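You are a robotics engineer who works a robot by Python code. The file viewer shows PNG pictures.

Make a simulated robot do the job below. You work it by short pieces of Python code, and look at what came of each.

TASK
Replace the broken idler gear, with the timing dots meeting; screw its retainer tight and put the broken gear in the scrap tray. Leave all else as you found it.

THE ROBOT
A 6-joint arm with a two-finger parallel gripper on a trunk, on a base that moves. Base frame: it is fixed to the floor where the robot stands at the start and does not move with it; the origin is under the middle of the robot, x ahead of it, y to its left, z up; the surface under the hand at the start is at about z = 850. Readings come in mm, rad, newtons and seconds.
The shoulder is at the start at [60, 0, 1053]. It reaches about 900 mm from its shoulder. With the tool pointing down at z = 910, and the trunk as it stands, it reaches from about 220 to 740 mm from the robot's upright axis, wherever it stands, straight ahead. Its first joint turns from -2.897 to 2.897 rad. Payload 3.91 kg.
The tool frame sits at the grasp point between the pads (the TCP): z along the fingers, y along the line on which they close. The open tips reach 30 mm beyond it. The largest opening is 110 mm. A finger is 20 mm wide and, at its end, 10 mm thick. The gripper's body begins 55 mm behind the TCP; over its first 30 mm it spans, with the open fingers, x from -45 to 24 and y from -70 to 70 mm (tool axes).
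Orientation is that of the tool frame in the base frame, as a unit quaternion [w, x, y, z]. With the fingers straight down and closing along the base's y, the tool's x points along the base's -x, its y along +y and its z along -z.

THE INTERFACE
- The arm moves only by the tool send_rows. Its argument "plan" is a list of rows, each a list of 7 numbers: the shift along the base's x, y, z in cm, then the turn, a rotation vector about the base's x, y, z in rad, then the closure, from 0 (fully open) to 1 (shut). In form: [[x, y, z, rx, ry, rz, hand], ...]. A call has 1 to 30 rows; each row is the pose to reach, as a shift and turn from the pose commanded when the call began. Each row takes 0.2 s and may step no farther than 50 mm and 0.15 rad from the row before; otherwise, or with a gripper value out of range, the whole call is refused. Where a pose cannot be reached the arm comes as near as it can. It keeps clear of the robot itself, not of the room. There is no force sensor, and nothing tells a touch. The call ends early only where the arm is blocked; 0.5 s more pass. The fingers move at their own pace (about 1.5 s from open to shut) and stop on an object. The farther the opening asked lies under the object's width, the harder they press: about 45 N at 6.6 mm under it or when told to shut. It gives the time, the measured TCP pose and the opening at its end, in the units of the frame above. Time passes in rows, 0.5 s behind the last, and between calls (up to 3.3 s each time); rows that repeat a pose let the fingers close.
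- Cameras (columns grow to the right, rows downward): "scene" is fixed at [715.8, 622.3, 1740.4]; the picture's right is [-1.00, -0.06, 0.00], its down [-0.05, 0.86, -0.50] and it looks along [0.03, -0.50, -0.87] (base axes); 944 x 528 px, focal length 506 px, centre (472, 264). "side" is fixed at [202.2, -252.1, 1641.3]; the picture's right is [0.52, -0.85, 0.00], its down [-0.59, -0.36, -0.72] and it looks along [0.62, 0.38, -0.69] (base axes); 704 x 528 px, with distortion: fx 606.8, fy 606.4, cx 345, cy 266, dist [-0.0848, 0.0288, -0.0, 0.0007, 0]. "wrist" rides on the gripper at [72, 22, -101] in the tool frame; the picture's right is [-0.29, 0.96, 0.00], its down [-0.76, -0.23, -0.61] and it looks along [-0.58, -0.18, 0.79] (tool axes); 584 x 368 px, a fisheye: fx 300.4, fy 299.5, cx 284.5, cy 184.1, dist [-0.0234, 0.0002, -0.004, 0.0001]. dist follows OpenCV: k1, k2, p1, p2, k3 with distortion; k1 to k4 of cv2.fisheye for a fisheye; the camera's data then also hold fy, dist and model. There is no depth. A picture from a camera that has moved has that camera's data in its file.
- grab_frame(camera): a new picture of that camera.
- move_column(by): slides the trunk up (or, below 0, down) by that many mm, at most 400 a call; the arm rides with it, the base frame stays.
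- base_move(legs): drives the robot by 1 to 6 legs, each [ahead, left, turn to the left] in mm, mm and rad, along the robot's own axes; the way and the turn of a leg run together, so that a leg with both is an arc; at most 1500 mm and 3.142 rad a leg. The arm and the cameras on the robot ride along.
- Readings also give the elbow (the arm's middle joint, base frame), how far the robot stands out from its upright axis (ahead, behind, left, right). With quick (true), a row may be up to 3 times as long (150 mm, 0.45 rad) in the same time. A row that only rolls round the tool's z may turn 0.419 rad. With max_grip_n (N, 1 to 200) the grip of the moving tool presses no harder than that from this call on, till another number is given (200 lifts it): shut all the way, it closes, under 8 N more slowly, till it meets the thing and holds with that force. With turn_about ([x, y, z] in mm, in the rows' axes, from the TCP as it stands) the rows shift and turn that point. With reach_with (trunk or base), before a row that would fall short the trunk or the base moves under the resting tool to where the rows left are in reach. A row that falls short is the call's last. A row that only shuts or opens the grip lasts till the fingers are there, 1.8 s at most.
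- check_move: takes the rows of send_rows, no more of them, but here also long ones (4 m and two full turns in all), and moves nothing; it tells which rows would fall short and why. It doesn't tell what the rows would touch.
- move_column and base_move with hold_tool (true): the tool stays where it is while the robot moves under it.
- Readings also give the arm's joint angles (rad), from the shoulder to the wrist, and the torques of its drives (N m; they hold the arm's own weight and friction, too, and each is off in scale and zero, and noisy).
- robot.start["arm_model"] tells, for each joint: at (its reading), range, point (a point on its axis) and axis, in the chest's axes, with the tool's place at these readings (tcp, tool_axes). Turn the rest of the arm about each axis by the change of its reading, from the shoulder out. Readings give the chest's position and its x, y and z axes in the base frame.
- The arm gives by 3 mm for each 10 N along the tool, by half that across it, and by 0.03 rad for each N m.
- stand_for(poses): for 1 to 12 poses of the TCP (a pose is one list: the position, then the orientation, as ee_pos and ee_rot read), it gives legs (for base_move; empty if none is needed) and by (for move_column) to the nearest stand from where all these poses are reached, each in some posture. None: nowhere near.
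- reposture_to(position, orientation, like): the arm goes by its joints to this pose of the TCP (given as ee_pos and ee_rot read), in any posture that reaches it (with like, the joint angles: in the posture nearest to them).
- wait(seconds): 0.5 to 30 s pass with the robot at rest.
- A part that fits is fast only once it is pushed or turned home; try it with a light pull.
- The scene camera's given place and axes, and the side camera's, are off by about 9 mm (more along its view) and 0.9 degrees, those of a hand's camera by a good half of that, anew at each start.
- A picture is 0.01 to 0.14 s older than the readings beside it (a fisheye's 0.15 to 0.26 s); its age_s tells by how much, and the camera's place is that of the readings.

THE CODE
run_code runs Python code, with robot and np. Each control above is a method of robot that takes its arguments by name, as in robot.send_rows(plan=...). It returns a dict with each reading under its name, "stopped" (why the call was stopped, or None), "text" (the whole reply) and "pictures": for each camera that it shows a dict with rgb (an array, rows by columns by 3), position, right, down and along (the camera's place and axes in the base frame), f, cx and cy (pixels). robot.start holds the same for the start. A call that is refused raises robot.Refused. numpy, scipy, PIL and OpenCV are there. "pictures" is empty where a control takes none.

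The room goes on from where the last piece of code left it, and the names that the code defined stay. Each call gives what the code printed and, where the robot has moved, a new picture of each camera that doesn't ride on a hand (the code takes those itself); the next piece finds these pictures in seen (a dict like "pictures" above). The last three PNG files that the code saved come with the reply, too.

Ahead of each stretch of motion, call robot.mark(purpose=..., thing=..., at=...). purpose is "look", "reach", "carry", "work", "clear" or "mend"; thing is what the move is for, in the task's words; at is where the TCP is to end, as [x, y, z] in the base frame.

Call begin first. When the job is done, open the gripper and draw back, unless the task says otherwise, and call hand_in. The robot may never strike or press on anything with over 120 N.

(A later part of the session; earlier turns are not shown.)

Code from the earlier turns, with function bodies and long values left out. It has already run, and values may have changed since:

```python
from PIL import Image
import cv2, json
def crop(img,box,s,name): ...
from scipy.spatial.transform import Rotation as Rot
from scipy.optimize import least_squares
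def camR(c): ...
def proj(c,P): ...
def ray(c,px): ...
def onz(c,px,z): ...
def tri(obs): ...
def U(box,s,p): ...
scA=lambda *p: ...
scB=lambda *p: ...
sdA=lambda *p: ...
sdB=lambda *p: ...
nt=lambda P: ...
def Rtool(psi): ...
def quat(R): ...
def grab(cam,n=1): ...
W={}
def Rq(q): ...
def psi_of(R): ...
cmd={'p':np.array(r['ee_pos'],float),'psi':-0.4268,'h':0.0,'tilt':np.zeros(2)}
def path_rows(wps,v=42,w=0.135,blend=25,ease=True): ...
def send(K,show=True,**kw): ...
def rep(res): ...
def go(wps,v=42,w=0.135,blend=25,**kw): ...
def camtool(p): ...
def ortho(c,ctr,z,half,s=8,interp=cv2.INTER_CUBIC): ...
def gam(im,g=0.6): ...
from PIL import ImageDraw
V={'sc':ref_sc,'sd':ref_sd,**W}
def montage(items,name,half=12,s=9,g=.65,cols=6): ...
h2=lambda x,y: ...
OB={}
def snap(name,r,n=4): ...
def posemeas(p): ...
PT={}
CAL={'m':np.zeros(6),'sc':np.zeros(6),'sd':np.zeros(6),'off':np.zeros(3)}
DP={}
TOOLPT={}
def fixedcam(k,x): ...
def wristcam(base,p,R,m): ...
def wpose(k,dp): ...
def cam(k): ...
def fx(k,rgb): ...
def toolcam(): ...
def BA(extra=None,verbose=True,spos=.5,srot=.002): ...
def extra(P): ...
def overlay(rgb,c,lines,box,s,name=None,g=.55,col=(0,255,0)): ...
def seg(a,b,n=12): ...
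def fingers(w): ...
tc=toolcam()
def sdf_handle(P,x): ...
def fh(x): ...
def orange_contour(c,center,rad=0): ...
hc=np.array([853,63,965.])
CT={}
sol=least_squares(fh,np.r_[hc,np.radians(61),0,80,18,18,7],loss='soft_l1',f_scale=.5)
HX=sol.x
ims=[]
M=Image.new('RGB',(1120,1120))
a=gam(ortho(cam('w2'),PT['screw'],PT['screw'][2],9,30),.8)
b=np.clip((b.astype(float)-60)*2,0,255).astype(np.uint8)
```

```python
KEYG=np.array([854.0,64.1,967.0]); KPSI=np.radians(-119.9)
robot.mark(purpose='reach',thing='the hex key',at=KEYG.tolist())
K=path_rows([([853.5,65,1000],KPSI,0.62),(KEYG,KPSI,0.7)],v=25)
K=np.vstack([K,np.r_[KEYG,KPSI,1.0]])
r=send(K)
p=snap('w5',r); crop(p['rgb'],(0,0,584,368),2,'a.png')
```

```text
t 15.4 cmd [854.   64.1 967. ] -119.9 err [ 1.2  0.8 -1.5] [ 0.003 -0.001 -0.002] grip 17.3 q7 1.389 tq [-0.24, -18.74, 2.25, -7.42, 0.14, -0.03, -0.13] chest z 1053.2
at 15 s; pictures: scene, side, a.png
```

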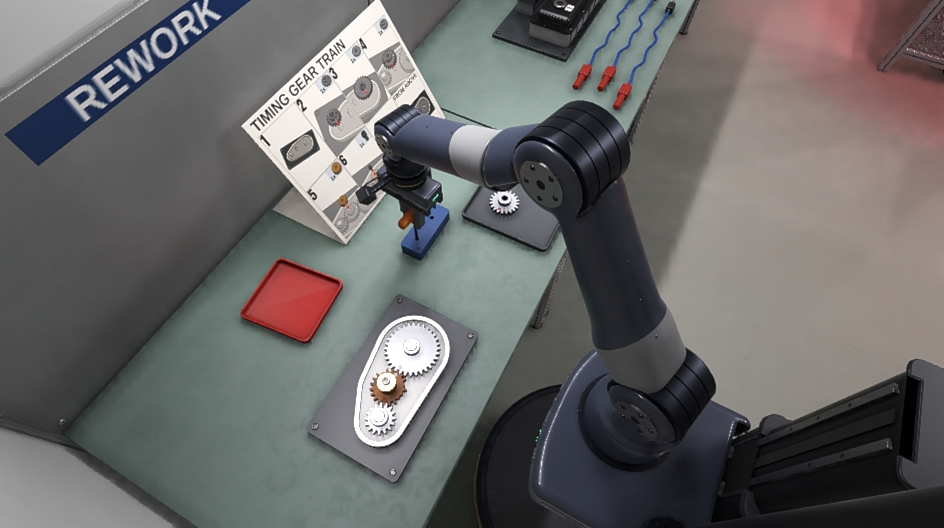

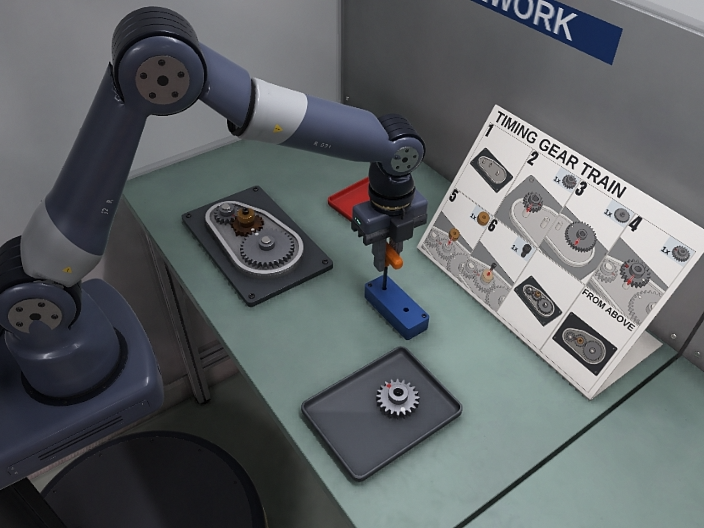

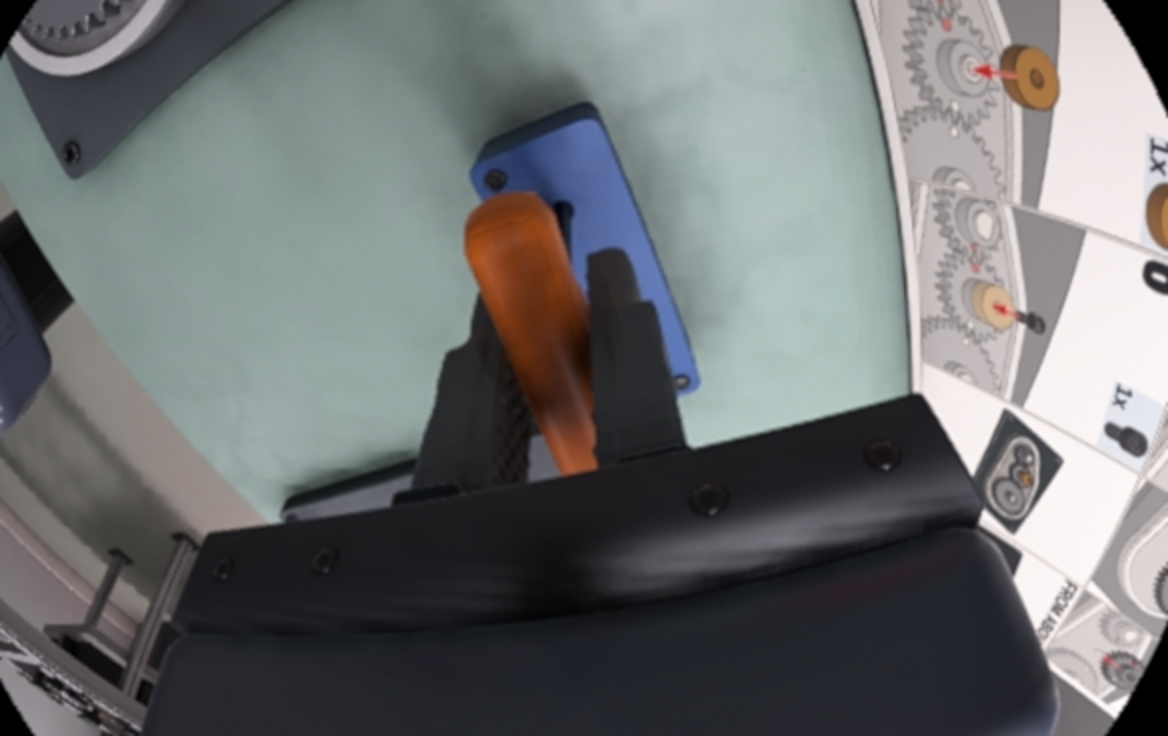

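```python
robot.mark(purpose='carry',thing='the hex key',at=[857.0,150.0,1045.0])
r=go([([854,64.1,1025],KPSI,1),([857,150,1045],np.radians(-130),1)],v=30,blend=20)
p=snap('w6',r); s6=grab('scene',4); d6=grab('side',4)
crop(gam(p['rgb']),(240,60,320,140),12,'a.png')
q=proj(cam('sc'),[857,150,960])[0].astype(int); print(q); crop(s6['rgb'],(q[0]-30,q[1]-30,q[0]+30,q[1]+30),14,'b.png')
q=proj(cam('sd'),[857,150,960])[0].astype(int); print(q); crop(d6['rgb'],(q[0]-30,q[1]-30,q[0]+30,q[1]+30),14,'c.png')
```

```text
t 17.2 cmd [ 857.  150. 1045.] -130.0 err [ 0.5  1.3 -1.1] [-0.001  0.002  0.003] grip 17.3 q7 1.709 tq [-0.2, -15.64, 2.03, -8.19, 0.27, 0.16, -0.11] chest z 1053.2
[405 252]
[342 233]
at 17 s; pictures: scene, side, a.png, b.png, c.png
```

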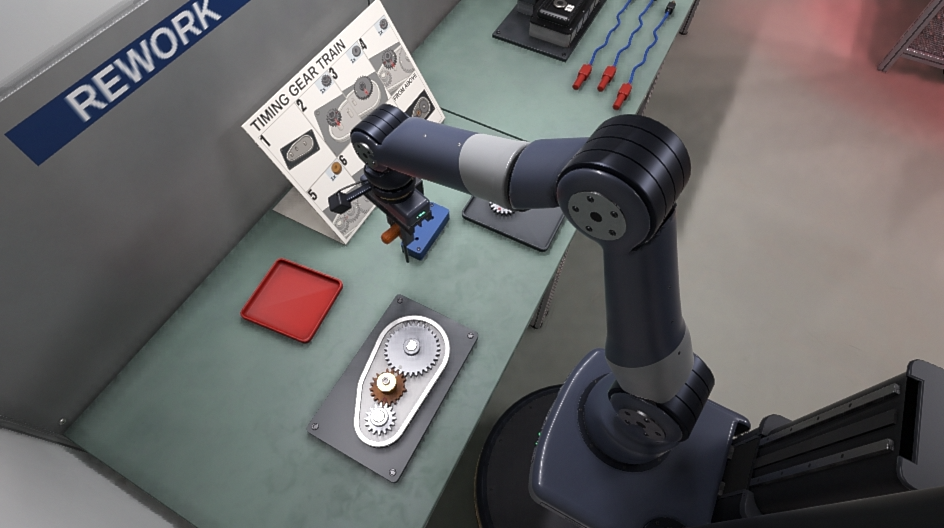

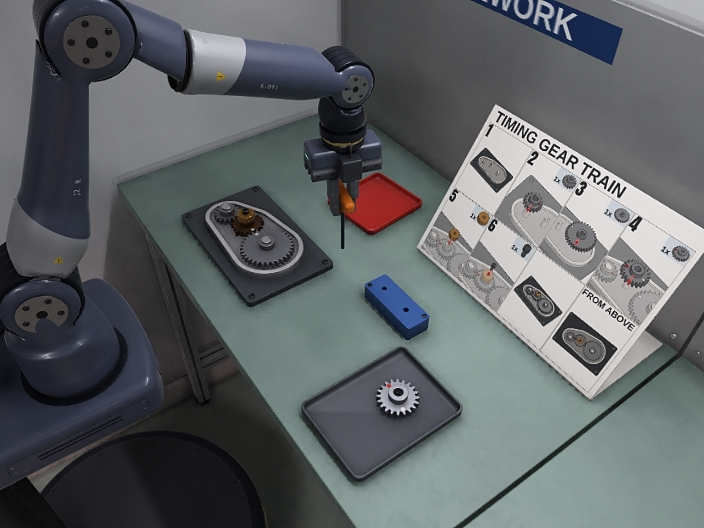

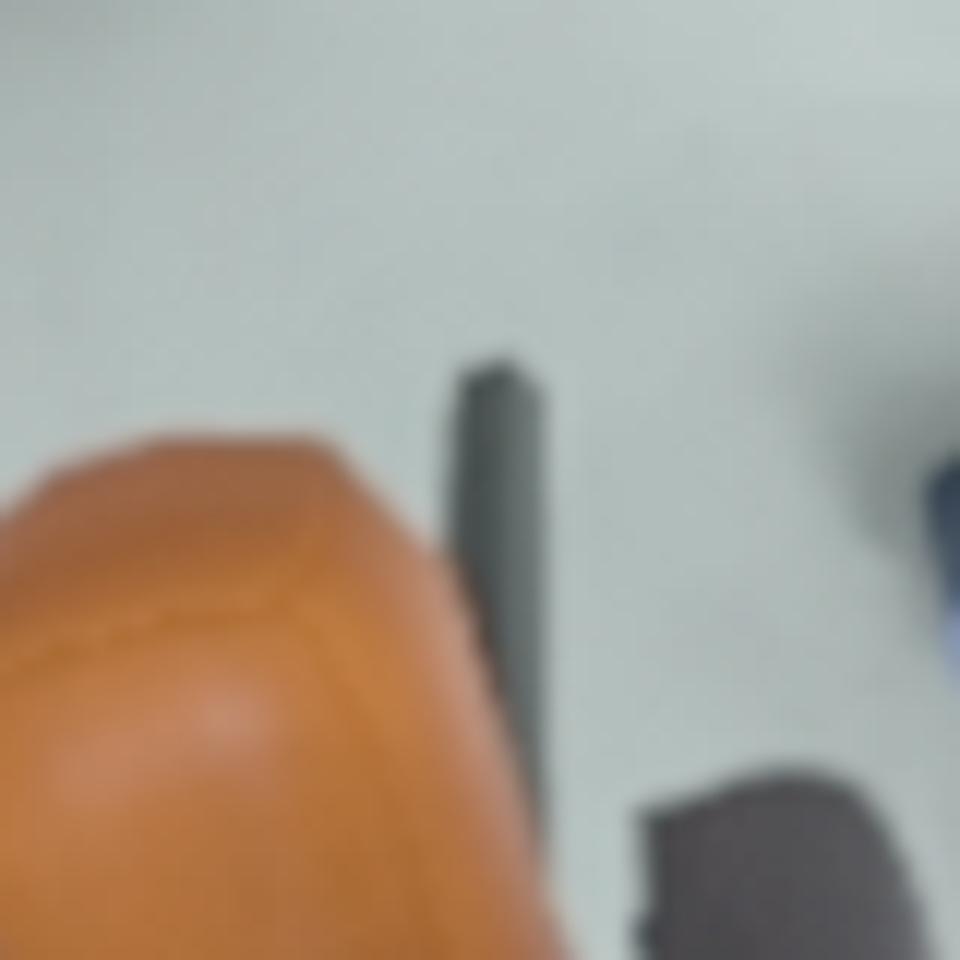

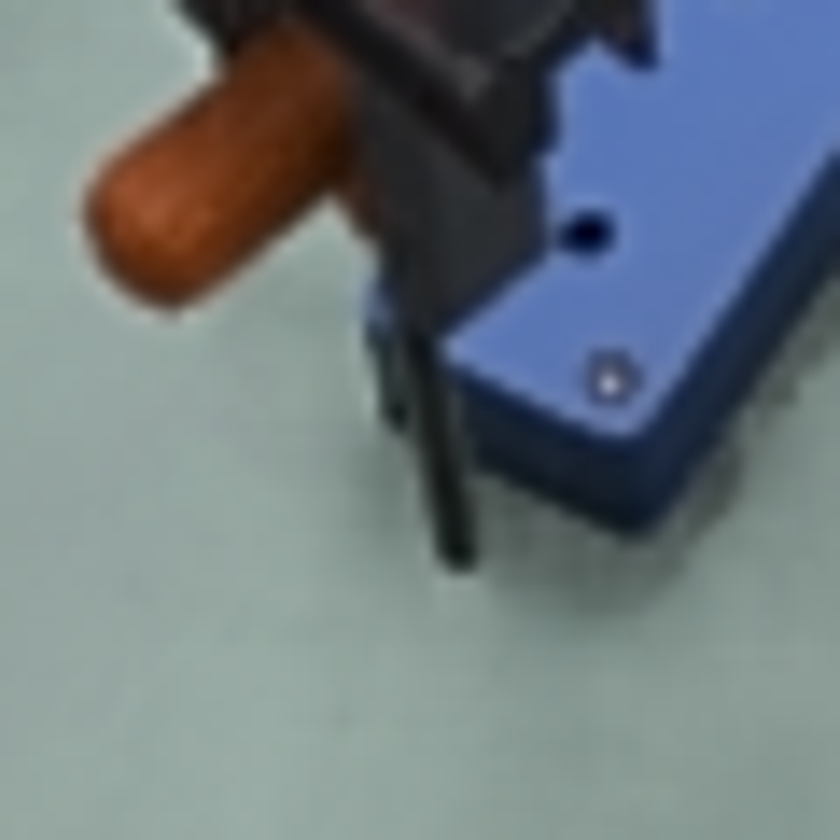

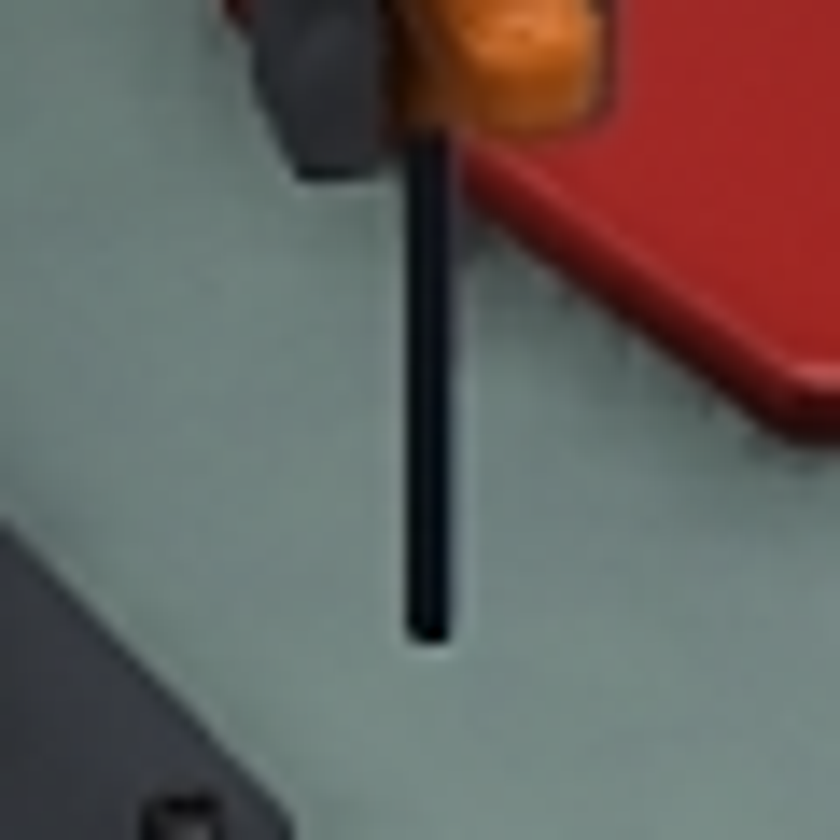

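```python
from scipy.special import erf
from scipy.spatial import ConvexHull
def polysd(poly,Q):
    h=ConvexHull(poly); return (Q@h.equations[:,:2].T+h.equations[:,2]).max(1)
def lin(rgb): return (rgb.astype(float)/255)**2.2
def keypts(x):
    tip=x[:3]; ph,af=x[3],x[4]; a=ph+np.arange(6)*np.pi/3; ring=np.c_[np.cos(a),np.sin(a),np.zeros(6)]*af/np.sqrt(3)
    top=tip*0.45+np.array([x[5],x[6],0])*.55
    return np.vstack([tip+ring,top+ring])
def keyres(x,views,blur):
    out=[]
    for (c,pose,Q,I),b in zip(views,blur):
        P=keypts(x); P=pose[0]+pose[1].apply(P)
        cov=.5-.5*erf(polysd(proj(c,P),Q)/b/np.sqrt(2))
        Qc=Q-Q.mean(0)
        A=np.c_[cov,cov*Qc[:,0],1-cov,(1-cov)*Qc[:,0],(1-cov)*Qc[:,1]]
        k=np.linalg.lstsq(A,I,rcond=None)[0]; out.append((A@k-I)/abs(k[2]-k[0])/.04)
    return np.concatenate(out)
def region(c,pose,x,rad,back):
    tp=proj(c,pose[0]+pose[1].apply(x[:3]))[0]; up=proj(c,pose[0]+pose[1].apply(x[:3]*.8))[0]-tp; up/=np.linalg.norm(up)
    X,Y=np.meshgrid(np.arange(int(tp[0])-40,int(tp[0])+40),np.arange(int(tp[1])-40,int(tp[1])+40)); Q=np.c_[X.ravel(),Y.ravel()]
    a=(Q-tp)@up; b=(Q-tp)@[up[1],-up[0]]
    Q=Q[(a>-rad)&(a<back)&(abs(b)<rad)]
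    return (c,pose,Q.astype(float),(c['rgb'][Q[:,1],Q[:,0]].astype(float)).mean(1))
# add w5/w6 to the bundle
for k,n,px in[('w5','b2',h2(71,153)),('w5','h2',h2(496,179)),('w5','h1',h2(682,381))]: OB[(k,n)]=px
crop(W['w6']['rgb'],(0,0,584,368),2,'a.png')
c6=cam('w6'); a_,b_,c_,d_=posemeas(W['w6']); pose6=wpose('w6',np.r_[((a_+b_)/2-CAL['off'])*.35,(c_+d_)/2*.6])
tipW=tri([(c6,U((240,60),12,(501,398))),(fx('sc',s6['rgb']),U((375,222),14,(458,558))),(fx('sd',d6['rgb']),U((312,203),14,(429,630)))]); print(tipW)
t0=pose6[1].inv().apply(tipW[0]-pose6[0]); print(t0)
for ph0 in (0,.5):
    x=np.r_[t0,ph0,5.5,0,0]
    views=[region(c6,pose6,x,7,9),region(fx('sc',s6['rgb']),pose6,x,4,4),region(fx('sd',d6['rgb']),pose6,x,5,20)]
    sol=least_squares(lambda y:np.r_[keyres(y[:7],views,y[7:]),y[5:7]/.3],np.r_[x,.8,.6,.6]); KX=sol.x
    print(KX.round(2),np.degrees(KX[3]),sol.cost)
ims=[]
for (c,pose,Q,I) in views:
    P=pose[0]+pose[1].apply(keypts(KX)); q=proj(c,P[:6]).mean(0).astype(int)
    ims.append(overlay(c['rgb'],c,[P[[0,1,2,3,4,5,0]]]+[P[[i,i+6]] for i in range(6)],(q[0]-12,q[1]-12,q[0]+12,q[1]+12),18,g=.8))
Image.fromarray(np.hstack([np.array(i) for i in ims])).save('b.png')
```

```text
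(array([856.60934913, 149.92413598, 928.90492963]), [array([ 0.1, -0. ]), array([0.1, 0.1]), array([ 0.1, -0.1])])
[ -0.45262834  -0.17885931 115.77320519]
[-5.2000e-01 -2.1000e-01  1.1512e+02  5.0000e-02  5.2800e+00 -1.1000e-01
 -3.0000e-01  1.0200e+00  4.2000e-01  7.0000e-02] 2.7837872660420304 404.9383172546474
[ -0.61  -0.39 115.43   0.63   5.21  -0.4   -0.29   1.     0.36   0.19] 36.35673427643278 399.8034757957124
at 17 s; pictures: a.png, b.png
```

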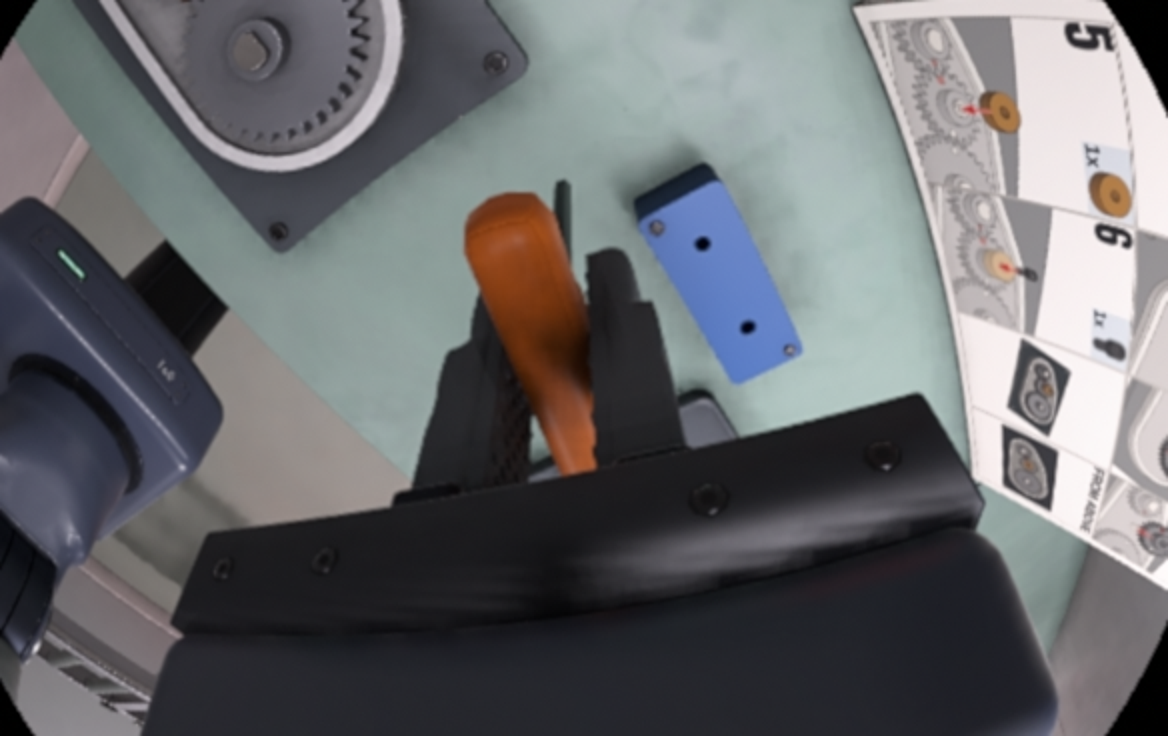

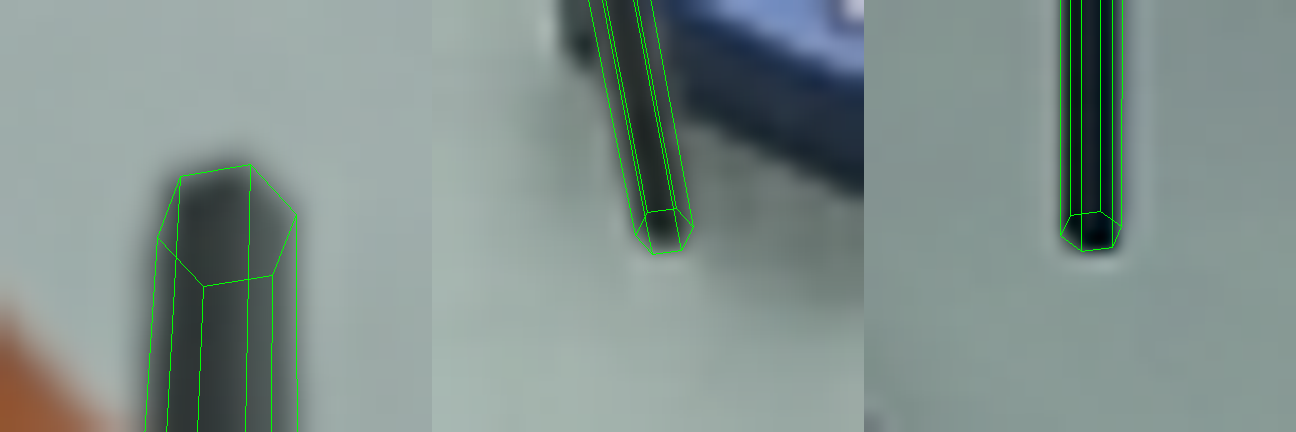

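```python
def blob(c,px,rad=6,dark=True,ch=None):
    im=c['rgb'].astype(float); im=im.mean(2) if ch is None else im@np.array(ch,float)
    px=np.array(px,float)
    for _ in range(4):
        X,Y=np.meshgrid(np.arange(int(px[0])-rad-2,int(px[0])+rad+3),np.arange(int(px[1])-rad-2,int(px[1])+rad+3))
        rr=np.hypot(X-px[0],Y-px[1]); I=im[Y,X]; ring=(rr>rad-1)&(rr<rad+1)
        k=np.linalg.lstsq(np.c_[np.ones(ring.sum()),X[ring],Y[ring]],I[ring],rcond=None)[0]
        D=(k[0]+k[1]*X+k[2]*Y-I)*(1 if dark else -1); D=np.clip(D-.25*D[rr<rad].max(),0,.5*D[rr<rad].max())*(rr<rad)
        px=np.array([(D*X).sum(),(D*Y).sum()])/D.sum()
    return px
OB[('w6','keyhole2')]=blob(W['w6'],h2(702,243),7); OB[('w6','hole')]=blob(W['w6'],h2(748,327),7)
OB[('sd','keyhole2')]=blob(d6,proj(cam('sd'),PT['keyhole'])[0],5); OB[('sc','keyhole2')]=U((375,222),14,(587,232))
for n,px in[('b2',(279,232)),('b1',(496,62)),('h2',(657,228)),('h1',(790,350)),('big',(247,50))]: OB[('w6',n)]=h2(*px)
def extra(P): return [(P[a][2]-P[b][2])/.2 for a,b in[('b1','b2'),('b2','b3'),('b3','b4'),('idr','idw'),('idr','smr'),('idr','bigw'),('hole','keyhole'),('hole','keyhole2'),('h1','h2')]]+list((P['ret']-P['screw'])[:2]/.3)
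BA(extra)
def sockres(x,ks,ret=False):
    out=[]
    for i,k in enumerate(ks):
        c=cam(k); ctr=PT['screw']+[x[3+2*i],x[4+2*i],0]; a=x[0]+np.arange(6)*np.pi/3; ring=np.c_[np.cos(a),np.sin(a),np.zeros(6)]*x[1]/np.sqrt(3)
        q=proj(c,PT['screw'])[0]; X,Y=np.meshgrid(np.arange(int(q[0])-14,int(q[0])+15),np.arange(int(q[1])-14,int(q[1])+15)); Q=np.c_[X.ravel(),Y.ravel()]
        Q=Q[np.linalg.norm(onz(c,Q,PT['screw'][2])-PT['screw'],axis=1)<5.0]
        f=lambda s:.5-.5*erf(s/.9/np.sqrt(2))
        s1=polysd(proj(c,ctr+ring),Q); s2=np.maximum(s1,polysd(proj(c,ctr+ring-[0,0,x[2]]),Q))
        o,fl=f(s1),f(s2); Qc=Q-q
        A=np.c_[1-o,(1-o)*Qc[:,0],(1-o)*Qc[:,1],o-fl,fl]; I=c['rgb'][Q[:,1],Q[:,0]].astype(float).mean(1)
        kk=np.linalg.lstsq(A,I,rcond=None)[0]; out.append((A@kk-I)/I.std())
    return np.concatenate(out)
for ks in(['w2'],['w3'],['w2','w3']):
  for ph in(0,.35,.7):
    s=least_squares(sockres,np.r_[ph,6.3,4,np.zeros(2*len(ks))],args=(ks,)); print(ks,round(np.degrees(s.x[0])%60,1),s.x[1:].round(2),round(s.cost,2))
```

```text
w1 {'b2': (0.1, -0.1), 'b1': (0.0, 0.1), 'big': (1.1, 1.0), 'hole': (0.1, 0.2), 'keyhole': (-0.9, -0.4), 'h1': (-0.1, 0.3), 'new': (0.1, -0.0), 'newred': (0.1, -0.1), 'bigw': (-0.2, -0.2), 'idw': (0.0, 0.0)}
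w2 {'b2': (-0.3, -0.0), 'screw': (-0.1, 0.2), 'small': (0.2, -0.1), 'smr': (0.1, 0.0), 'idr': (0.1, -0.1), 'idw': (-0.0, -0.1), 'ret': (-0.0, 0.1), 'big': (-0.2, -0.2), 'hole': (-0.3, 0.1), 'h2': (-0.2, -0.4), 'keyhole': (0.7, -0.7)}
w3 {'b3': (-0.2, 0.3), 'b1': (0.3, -1.0), 'screw': (0.0, -0.1), 'small': (-0.1, 0.1), 'smr': (-0.0, 0.1), 'idr': (-0.0, 0.1), 'bigw': (0.1, -0.0), 'ret': (-0.1, -0.1), 'big': (0.0, -0.3)}
w4 {'b2': (-0.1, 0.1), 'hole': (-0.2, -0.1), 'newred': (0.1, 0.0)}
w5 {'b2': (0.0, -0.7), 'h2': (0.1, -0.0), 'h1': (-0.2, 0.2)}
w6 {'keyhole2': (0.1, 0.0), 'hole': (0.2, 0.1), 'b2': (0.1, 0.0), 'b1': (-0.1, 0.8), 'h2': (0.0, -0.1), 'h1': (-0.2, -0.3), 'big': (0.7, 0.2)}
sc {'b1': (0.2, 0.1), 'b2': (0.3, -0.1), 'b3': (-0.4, 0.0), 'b4': (0.1, 0.1), 'big': (0.8, 0.5), 'small': (-0.1, -0.2), 'screw': (0.2, 0.1), 'hole': (-0.1, 0.1), 'keyhole': (-0.3, -0.1), 'h1': (-0.2, 0.0), 'h2': (-0.2, 0.1), 'new': (0.2, -0.0), 'newred': (0.0, -0.2), 'idr': (-0.3, -0.3), 'keyhole2': (0.0, 0.2)}
sd {'b1': (0.0, -0.0), 'b2': (0.3, 0.2), 'b3': (0.4, -0.5), 'b4': (0.1, -0.1), 'big': (-0.4, 0.2), 'small': (0.6, 0.1), 'screw': (-0.4, 0.1), 'hole': (-0.1, 0.2), 'keyhole': (0.1, -0.5), 'h1': (0.2, -0.2), 'h2': (0.1, 0.0), 'new': (0.1, -0.0), 'newred': (-0.1, -0.0), 'idw': (0.1, -0.0), 'bigw': (-0.1, -0.2), 'smr': (0.1, 0.1), 'keyhole2': (0.0, 0.0)}
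a [ 0.2 -0.9]
b [-0.1  1.1]
c [-0.3 -0.5]
d [ 0.3 -0.2]
e [0.6 0.8]
f [-1.7  0.5]
w1 [ 0.15  0.11 -0.27] [-0.3  0.6 -0.2]
w2 [-0.32 -0.05  0.67] [ 0.4  1.5 -1.9]
w3 [-0.31  0.03  0.37] [-0.9 -0.1  1.2]
w4 [ 0.27  0.42 -0.42] [-1.   0.7  0.7]
w5 [ 0.53  0.06 -0.18] [ 1.8 -1.5 -2.2]
w6 [-0.04 -0.38 -0.17] [-2.   0.9  1.8]
cost 57.1 mount [ 2.94  2.65 -2.66] [-0.4 -0.1 -7.5] +- [0.47 0.33 0.5 ] [1.4 2.2 1.4] off [ 0.97  0.74 -0.38]
b1 [871.44 197.39 860.6 ] [0.48 0.48 0.67]
b2 [730.77 258.87 860.57] [0.42 0.46 0.65]
b3 [840.79 505.59 860.53] [0.67 0.7  0.68]
b4 [980.84 442.89 860.52] [1.   0.92 0.7 ]
big [832.7  301.09 896.19] [0.54 0.65 0.95]
bigw [848.71 336.37 882.03] [0.39 0.4  0.66]
h1 [833.93 -23.02 877.87] [0.5  0.56 0.9 ]
h2 [848.12  88.64 877.9 ] [0.42 0.42 0.9 ]
hole [830.33   8.91 877.1 ] [0.4  0.41 0.86]
idr [867.21 394.72 881.96] [0.39 0.37 0.66]
idw [855.6  350.5  881.95] [0.38 0.38 0.66]
keyhole [855.    63.86 877.17] [0.71 0.72 0.88]
keyhole2 [854.48  64.05 877.12] [0.41 0.43 0.87]
new [679.74 -56.15 875.08] [0.53 0.57 1.06]
newred [689.61 -35.28 863.79] [0.48 0.49 0.98]
ret [865.01 371.9  906.17] [0.37 0.37 0.71]
screw [865.07 372.01 914.04] [0.36 0.36 0.67]
small [870.99 426.09 896.02] [0.59 0.56 1.39]
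smr [868.7  408.48 881.96] [0.4  0.38 0.67]
['w2'] 56.6 [ 7.28  4.69  0.08 -0.41] 12.43
['w2'] 20.8 [ 7.28  4.75  0.16 -0.41] 12.87
['w2'] 38.1 [ 7.05  4.45  0.15 -0.46] 11.0
['w3'] 0.0 [ 7.38  5.92 -0.46 -0.21] 9.99
['w3'] 27.5 [ 7.33  5.86 -0.44 -0.35] 10.0
['w3'] 44.6 [ 7.27  5.29 -0.35 -0.17] 9.82
['w2', 'w3'] 52.2 [ 7.21  4.9   0.18 -0.53 -0.32 -0.09] 21.74
['w2', 'w3'] 27.5 [ 7.18  4.85  0.22 -0.48 -0.38 -0.33] 22.09
['w2', 'w3'] 39.6 [ 7.11  4.47  0.13 -0.43 -0.29 -0.18] 21.03
at 17 s; pictures: none, as the robot has not moved
```

```python
TIP=np.array([-0.55,-0.3,115.4]); SCR=PT['screw'].copy()
def tcp_for(tip,psi,off=None): return np.array(tip,float)-Rtool(psi).apply(TIP if off is None else off)
PS0=np.radians(-168)
tgt=tcp_for(SCR+[0,0,3.5],PS0)
robot.mark(purpose='carry',thing='the hex key to the retainer screw',at=tgt.tolist())
r=go([(tgt+[0,-8,14],PS0,1),(tgt,PS0,1)],v=35,blend=10)
p=snap('w7',r); s7=grab('scene',4); d7=grab('side',4)
crop(p['rgb'],(0,0,584,368),2,'a.png')
def circ(c,r,n=40): a=np.linspace(0,2*np.pi,n); return np.array(c)+np.c_[np.cos(a),np.sin(a),0*a]*r
overlay(p['rgb'],cam('w7'),[circ(SCR,6.3),circ(PT['ret'],14),[PT['idr']],[PT['smr']],[PT['bigw']],[PT['idw']]],(240,50,320,130),12,'b.png',g=.7)
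q=proj(cam('sd'),SCR)[0].astype(int); crop(gam(d7['rgb']),(q[0]-25,q[1]-25,q[0]+25,q[1]+25),16,'c.png')
```

```text
t 20.1 cmd [ 865.7  371.8 1032.9] -168.0 err [ 0.8  0.9 -0.3] [-0.001  0.006  0.003] grip 17.3 q7 2.861 tq [0.7, -13.24, 1.94, -7.49, 0.17, 0.03, -0.13] chest z 1051.8
at 20 s; pictures: scene, side, a.png, b.png, c.png
```

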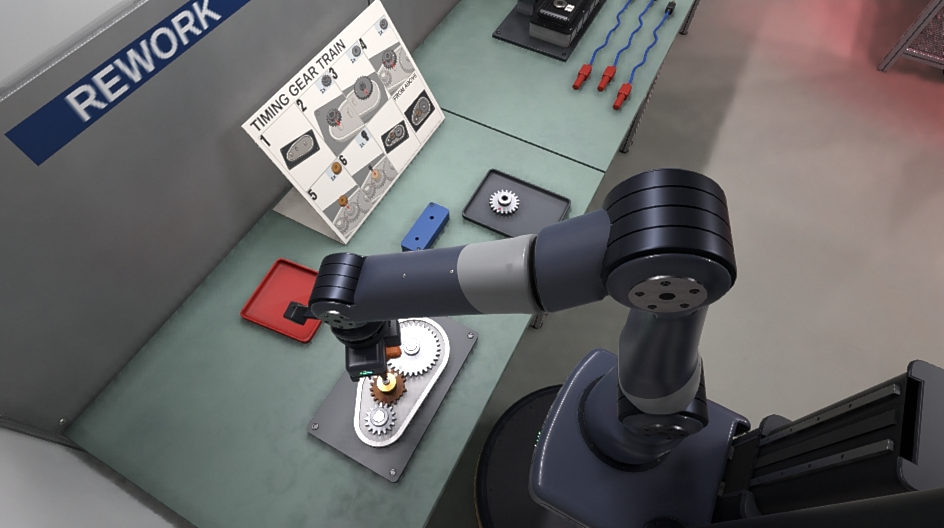

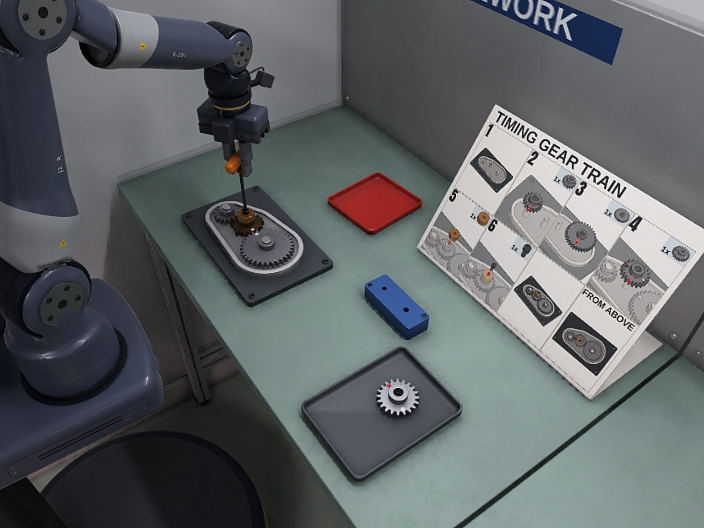

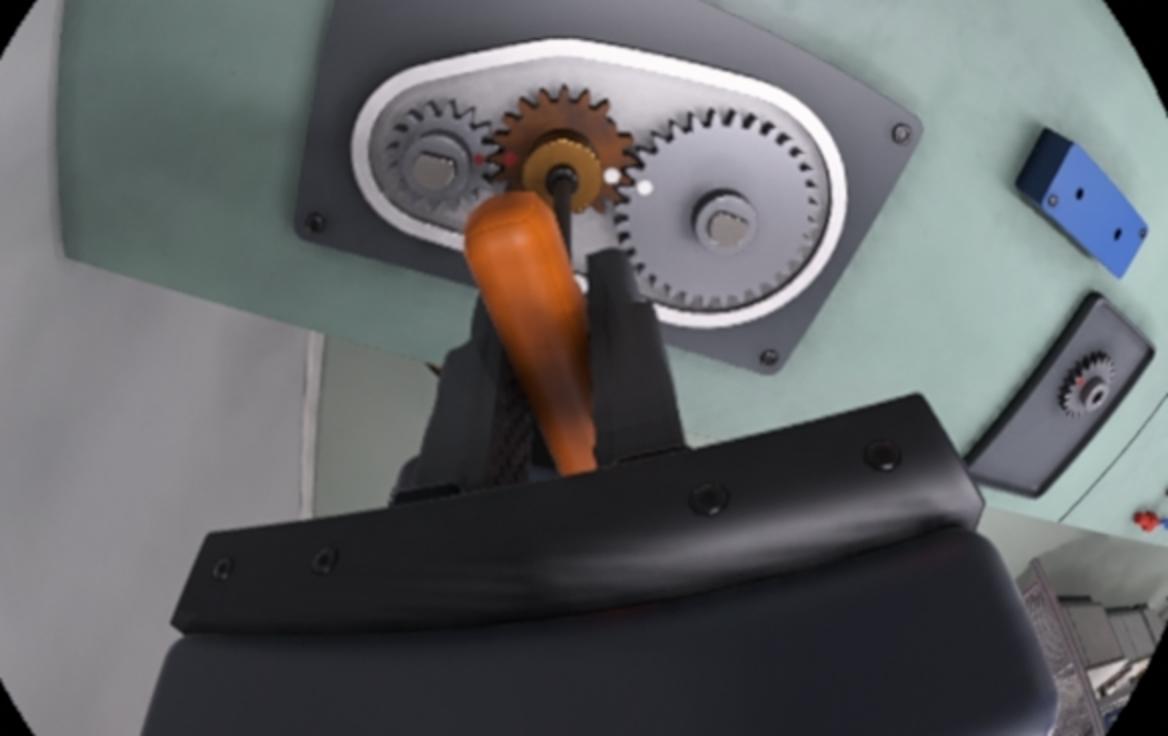

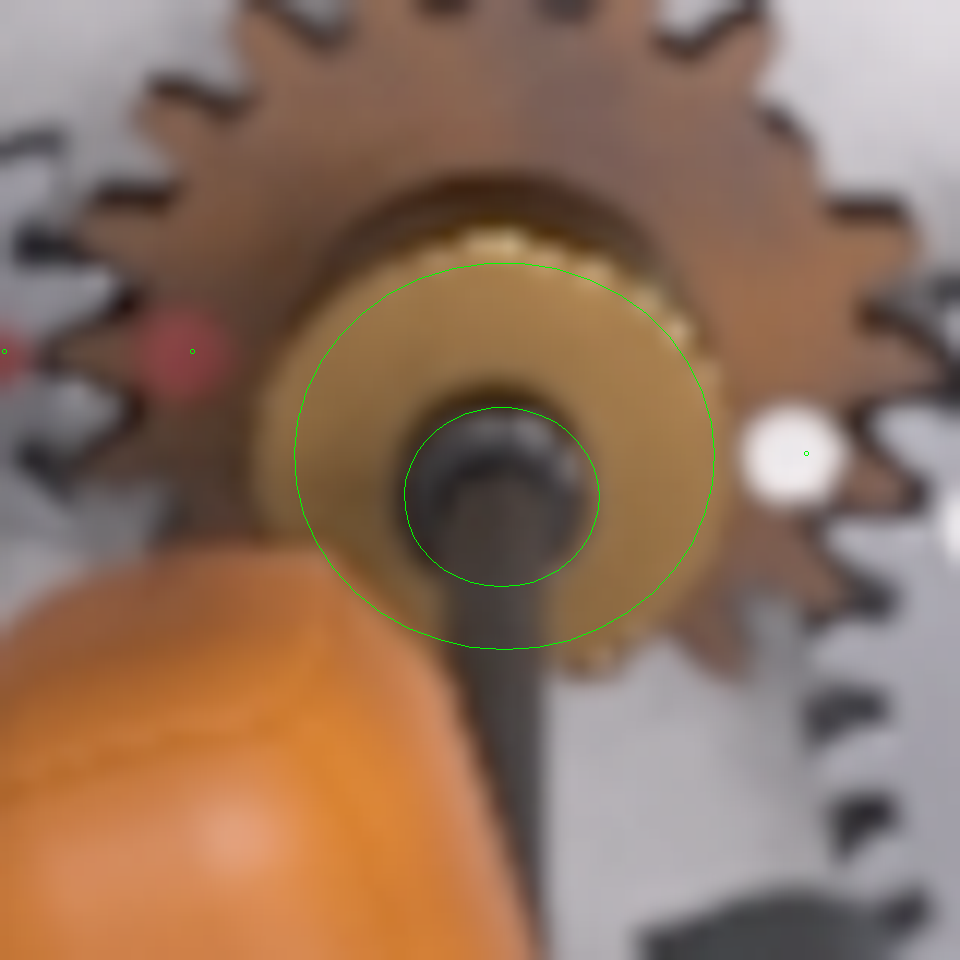

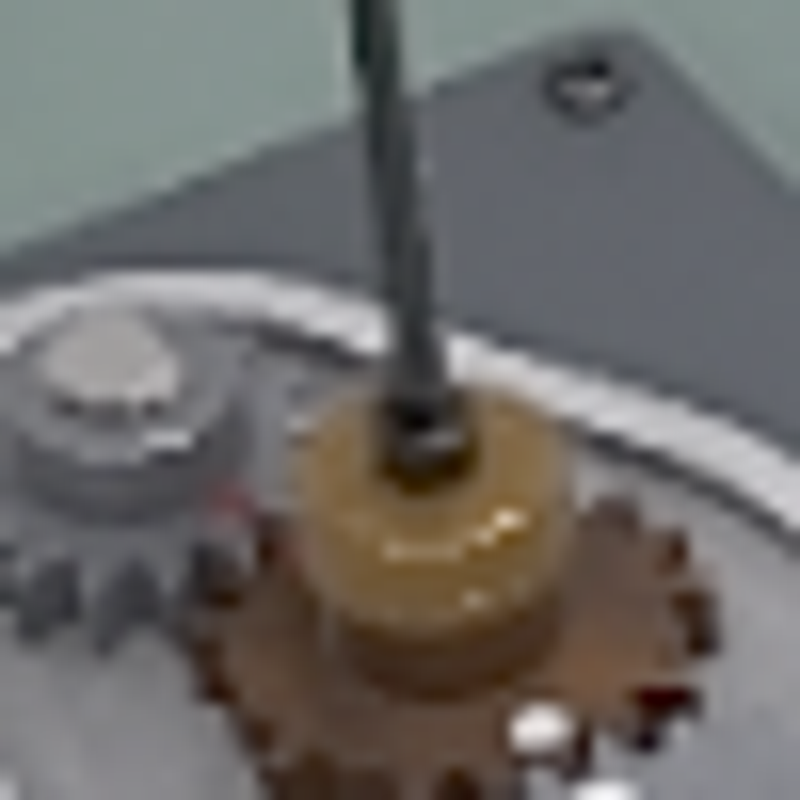

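```python
RED=[1,-.5,-.5]
def addobs(k,items):
    c=cam(k)
    for n,kind,rad in items:
        q=proj(c,PT[n])[0]
        if kind=='red': px=blob(c,q,rad,False,RED)
        elif kind=='white': px=blob(c,q,rad,False,[0,0,1])
        else: px=blob(c,q,rad,True)
        OB[(k,n)]=px
addobs('w7',[('idr','red',6),('smr','red',4),('bigw','white',6),('keyhole2','dark',5),('hole','dark',5)])
OB[('w7','idw')]=U((240,50),12,(793,456))
for n,px in[('b1',(901,133)),('b2',(769,357)),('b3',(316,222)),('new',(1097,396)),('h2',(1053,200))]: OB[('w7',n)]=h2(*px)
ks=[k for k in OB if k[0]=='w7']; montage([(f'{k[0]} {k[1]}',V[k[0]]['rgb'],OB[k]) for k in ks],'a.png',half=12,s=8,cols=6)
BA(extra,verbose=False); print(DP['w7'][:3].round(2),(DP['w7'][3:]*1e3).round(1))
def retip():
    c6=cam('w6'); pose6=wpose('w6',DP['w6']); x=np.r_[TIP,.52,5.3,0,0]
    views=[region(c6,pose6,x,7,9),region(fx('sc',s6['rgb']),pose6,x,4,4),region(fx('sd',d6['rgb']),pose6,x,5,20)]
    sol=least_squares(lambda y:np.r_[keyres(y[:7],views,y[7:]),y[5:7]/.3,(y[3]-.52)/.02],np.r_[x,.8,.6,.6]); return sol.x[:3]
TIP=retip(); print(TIP)
P7,R7=wpose('w7',DP['w7']); print('tip - screw',(P7+R7.apply(TIP)-PT['screw']).round(2))
print({n:(proj(cam('w7'),PT[n])[0]-OB[('w7',n)]).round(1) for _,n in ks})
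```

```text
cost 72.3 mount [ 3.38  2.78 -2.92] [-0.3 -1.6 -7.7] +- [0.43 0.29 0.48] [1.1 1.9 1.3] off [ 1.05  0.83 -0.4 ]
b1 [871.72 197.57 860.67] [0.41 0.41 0.64]
b2 [730.83 259.04 860.62] [0.4  0.4  0.63]
b3 [840.4  505.47 860.59] [0.59 0.62 0.65]
b4 [980.85 443.2  860.6 ] [0.97 0.89 0.68]
big [832.7  301.25 896.41] [0.53 0.62 0.93]
bigw [848.85 336.68 882.36] [0.34 0.31 0.61]
h1 [834.08 -22.98 878.39] [0.49 0.54 0.79]
h2 [848.23  88.71 878.41] [0.39 0.41 0.79]
hole [830.41   8.99 877.71] [0.38 0.39 0.73]
idr [867.14 395.05 882.34] [0.35 0.31 0.61]
idw [855.52 350.8  882.34] [0.33 0.31 0.61]
keyhole [855.1   63.98 877.78] [0.69 0.71 0.75]
keyhole2 [854.52  64.12 877.74] [0.38 0.41 0.73]
new [680.15 -56.45 874.95] [0.49 0.54 0.91]
newred [689.73 -35.34 864.23] [0.47 0.48 0.88]
ret [864.97 372.14 906.36] [0.33 0.32 0.68]
screw [865.02 372.25 914.24] [0.33 0.31 0.64]
small [870.91 426.34 896.25] [0.56 0.53 1.37]
smr [868.58 408.67 882.31] [0.36 0.32 0.62]
[ 0.34 -0.19  0.13] [-0.5  4.7  1.9]
[ -0.19260762  -0.48787766 114.80488642]
tip - screw [ 0.16 -0.24  4.03]
{'idr': array([ 0.3, -0.1]), 'smr': array([-0.3, -0.2]), 'bigw': array([0.1, 0.3]), 'keyhole2': array([-0. , -0.1]), 'hole': array([ 0. , -0.2]), 'idw': array([ 0.1, -0.1]), 'b1': array([0.1, 0.3]), 'b2': array([0.4, 0.5]), 'b3': array([-0.8, -0.2]), 'new': array([-0.2,  0.2]), 'h2': array([ 0. , -0.1])}
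at 20 s; pictures: a.png
```

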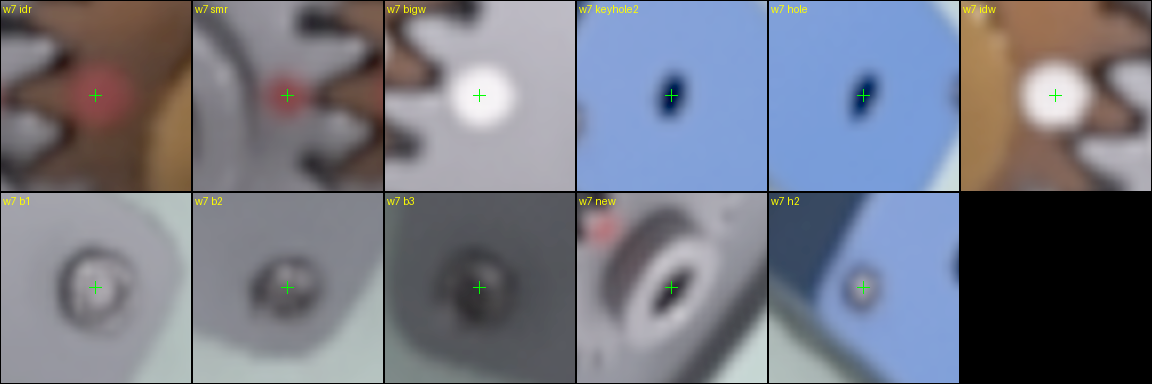

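```python
def Fz(res,base):
    """upward force on the tool, from the shoulder and elbow torques against a free reading nearby"""
    P=np.array(res['ee_pos']); sh=np.array(res['chest position'])+60*np.array(res['chest axes'][0]); el=np.array(res['elbow'])
    d=(P-sh)[:2]; L=np.linalg.norm(d); d/=L; L2=(P-el)[:2]@d
    return round((res['joint torques'][1]-base['joint torques'][1])/L*1e3,1),round((res['joint torques'][3]-base['joint torques'][3])/L2*1e3,1)
free7=W['w7']['r']
tgt=cmd['p']+[-.15,.25,-8.5]
robot.mark(purpose='work',thing='the hex key into the retainer screw',at=tgt.tolist())
r=go([(tgt,PS0,1)],v=2.5); print(Fz(r,free7))
p=snap('w8',r); d8=grab('side',4)
crop(gam(p['rgb'],.7),(240,50,320,130),12,'b.png')
q=proj(cam('sd'),SCR)[0].astype(int); crop(gam(d8['rgb']),(q[0]-25,q[1]-25,q[0]+25,q[1]+25),16,'c.png')
```

```text
t 21.2 cmd [ 865.5  372.1 1024.4] -168.0 err [1.2 0.9 4.6] [0.002 0.002 0.003] grip 17.3 q7 2.859 tq [0.79, -7.44, 1.87, -4.19, -0.16, -0.27, -0.15] chest z 1052.0
(np.float64(14.2), np.float64(11.1))
at 21 s; pictures: scene, side, b.png, c.png
```

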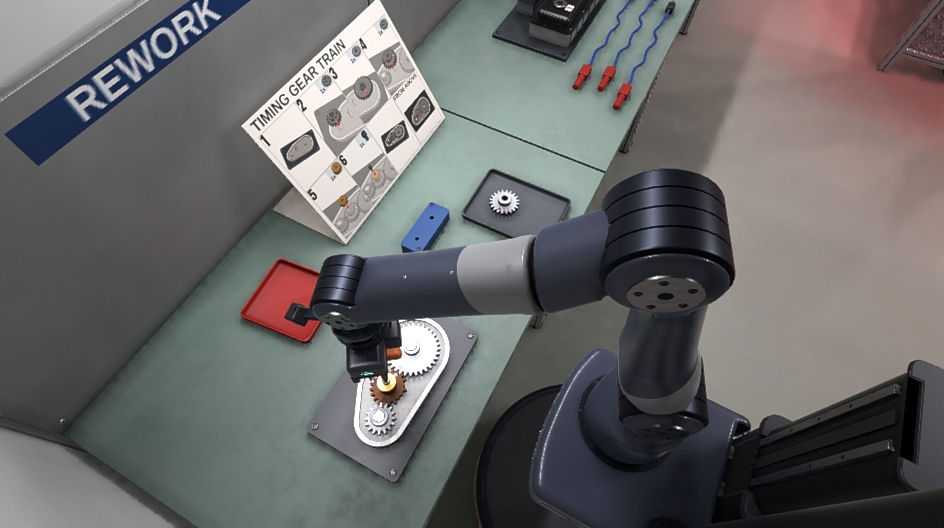

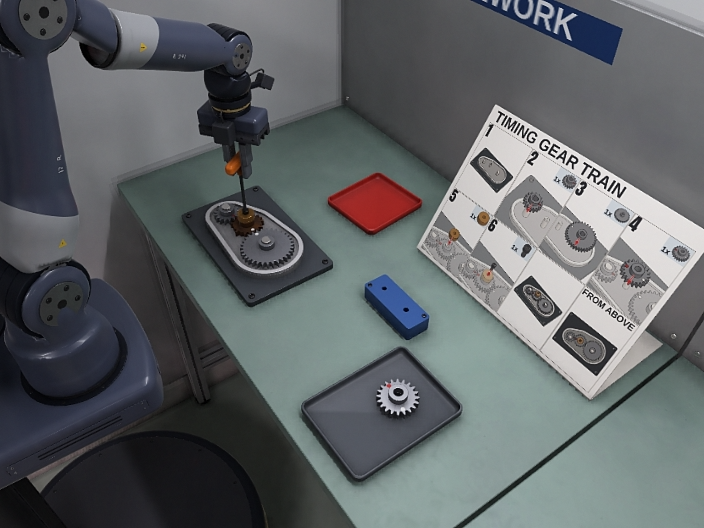

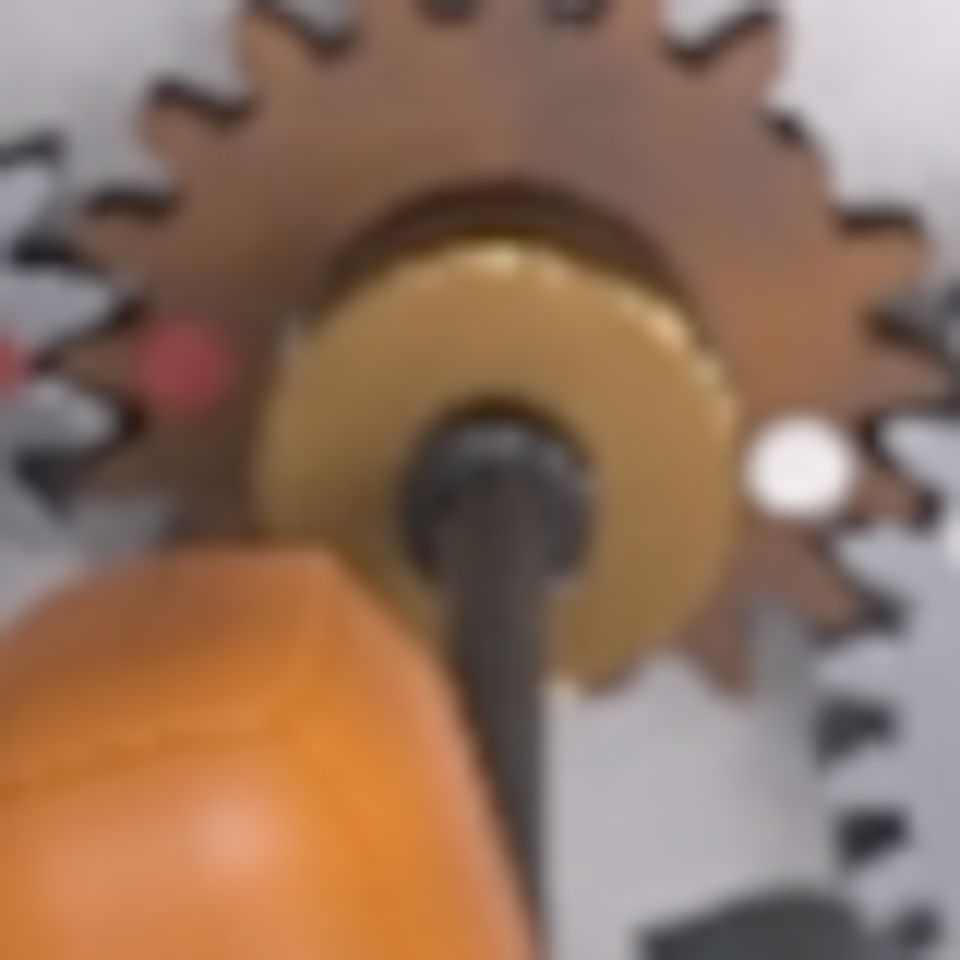

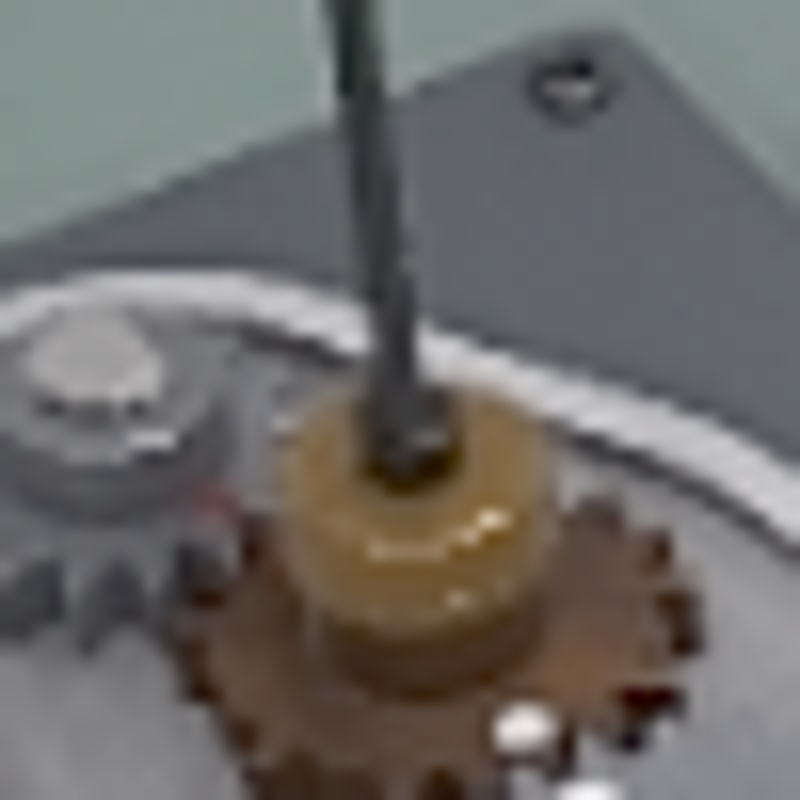

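```python
FEAT=[('idr','red',6),('smr','red',4),('bigw','white',6),('keyhole2','dark',5),('hole','dark',5)]
def track(kref,k,pxs,half=8):
    """follow small patches from view kref to a nearby view k"""
    a=cv2.cvtColor(V[kref]['rgb'],cv2.COLOR_RGB2GRAY); b=cv2.cvtColor(V[k]['rgb'],cv2.COLOR_RGB2GRAY)
    p0=np.array(pxs,np.float32).reshape(-1,1,2)
    p1,st,err=cv2.calcOpticalFlowPyrLK(a,b,p0,None,winSize=(2*half+1,2*half+1),maxLevel=1,criteria=(3,50,1e-3))
    return p1.reshape(-1,2).astype(float)
def locate(k,obs,sz=5,sxy=1.0,srot=.006):
    e1,e2,r1,r2=posemeas(V[k]); P=np.array([o[0] for o in obs]); px=np.array([o[1] for o in obs]); s=np.array([o[2] for o in obs])
    def f(dp):
        c=wristcam(V[k],*wpose(k,dp),CAL['m'])
        return np.r_[dp[:2]/sxy,dp[2]/sz,dp[3:]/srot,(e1-CAL['off']-dp[:3])/.8,(e2-CAL['off']-dp[:3])/.8,(r1-dp[3:])/.002,(r2-dp[3:])/.002,((proj(c,P)-px)/s[:,None]).ravel()]
    sol=least_squares(f,np.r_[e1-CAL['off'],r1],loss='soft_l1',f_scale=2,x_scale=[1,1,1,.003,.003,.003]); DP[k]=sol.x
    print(k,'dp',sol.x[:3].round(2),(sol.x[3:]*1e3).round(1),'rms px',np.sqrt(np.mean((proj(cam(k),P)-px)**2)).round(2))
    return wpose(k,sol.x)
def locate_rel(kref,k,names,**kw):
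    px0=proj(cam(kref),[PT[n] for n in names]); px=track(kref,k,px0)
    return locate(k,[(PT[n],q,.2) for n,q in zip(names,px)],**kw)
P8,R8=locate_rel('w7','w8',['idr','smr','bigw','idw','b1','b2','b3','keyhole2','hole','big','small'])
print('tip - screw',(P8+R8.apply(TIP)-PT['screw']).round(2))
```

```text
w8 dp [-0.02 -0.3   4.97] [1.7 3.4 2.4] rms px 0.27
tip - screw [-0.2   0.16  0.37]
at 21 s; pictures: none, as the robot has not moved
```

```python
AX=np.array([865.2,372.3])   # where the key's tip is aimed
def turnrows(ps0,ps1,z0,z1,step=0.2,off=None,ax=None,h=1):
    off=TIP if off is None else off; ax=AX if ax is None else ax
    n=max(1,int(np.ceil(abs(ps1-ps0)/step))); K=[]
    for u in np.arange(1,n+1)/n:
        ps=ps0+(ps1-ps0)*u; o=Rtool(ps).apply([off[0],off[1],0]); K.append([ax[0]-o[0],ax[1]-o[1],z0+(z1-z0)*u,ps,h])
    return np.array(K)
print(turnrows(PS0,PS0,1024.4,1024.4),cmd)
robot.mark(purpose='work',thing='the retainer screw (loosen)',at=[865.2,372.3,1024.4])
r=send(turnrows(PS0,PS0+np.radians(40),1024.4,1024.4,step=.1)); print(Fz(r,free7))
p=snap('w9',r); d8=grab('side',4)
crop(gam(p['rgb'],.7),(240,50,320,130),12,'b.png')
q=proj(cam('sd'),SCR)[0].astype(int); crop(gam(d8['rgb']),(q[0]-25,q[1]-25,q[0]+25,q[1]+25),16,'c.png')
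```

```text
[[ 8.65489834e+02  3.71862829e+02  1.02440000e+03 -2.93215314e+00
   1.00000000e+00]] {'p': array([ 865.51615546,  372.07736341, 1024.44319818]), 'psi': np.float64(-2.9321531433504737), 'h': np.float64(1.0), 'tilt': array([0., 0.])}
t 23.0 cmd [ 865.7  372.2 1024.4] -128.0 err [-0.1  0.2  0.8] [ 0.003 -0.001 -0.001] grip 17.3 q7 2.162 tq [0.68, -12.79, 2.08, -6.65, -0.12, -0.05, -0.2] chest z 1051.7
(np.float64(1.1), np.float64(2.9))
at 23 s; pictures: scene, side, b.png, c.png
```

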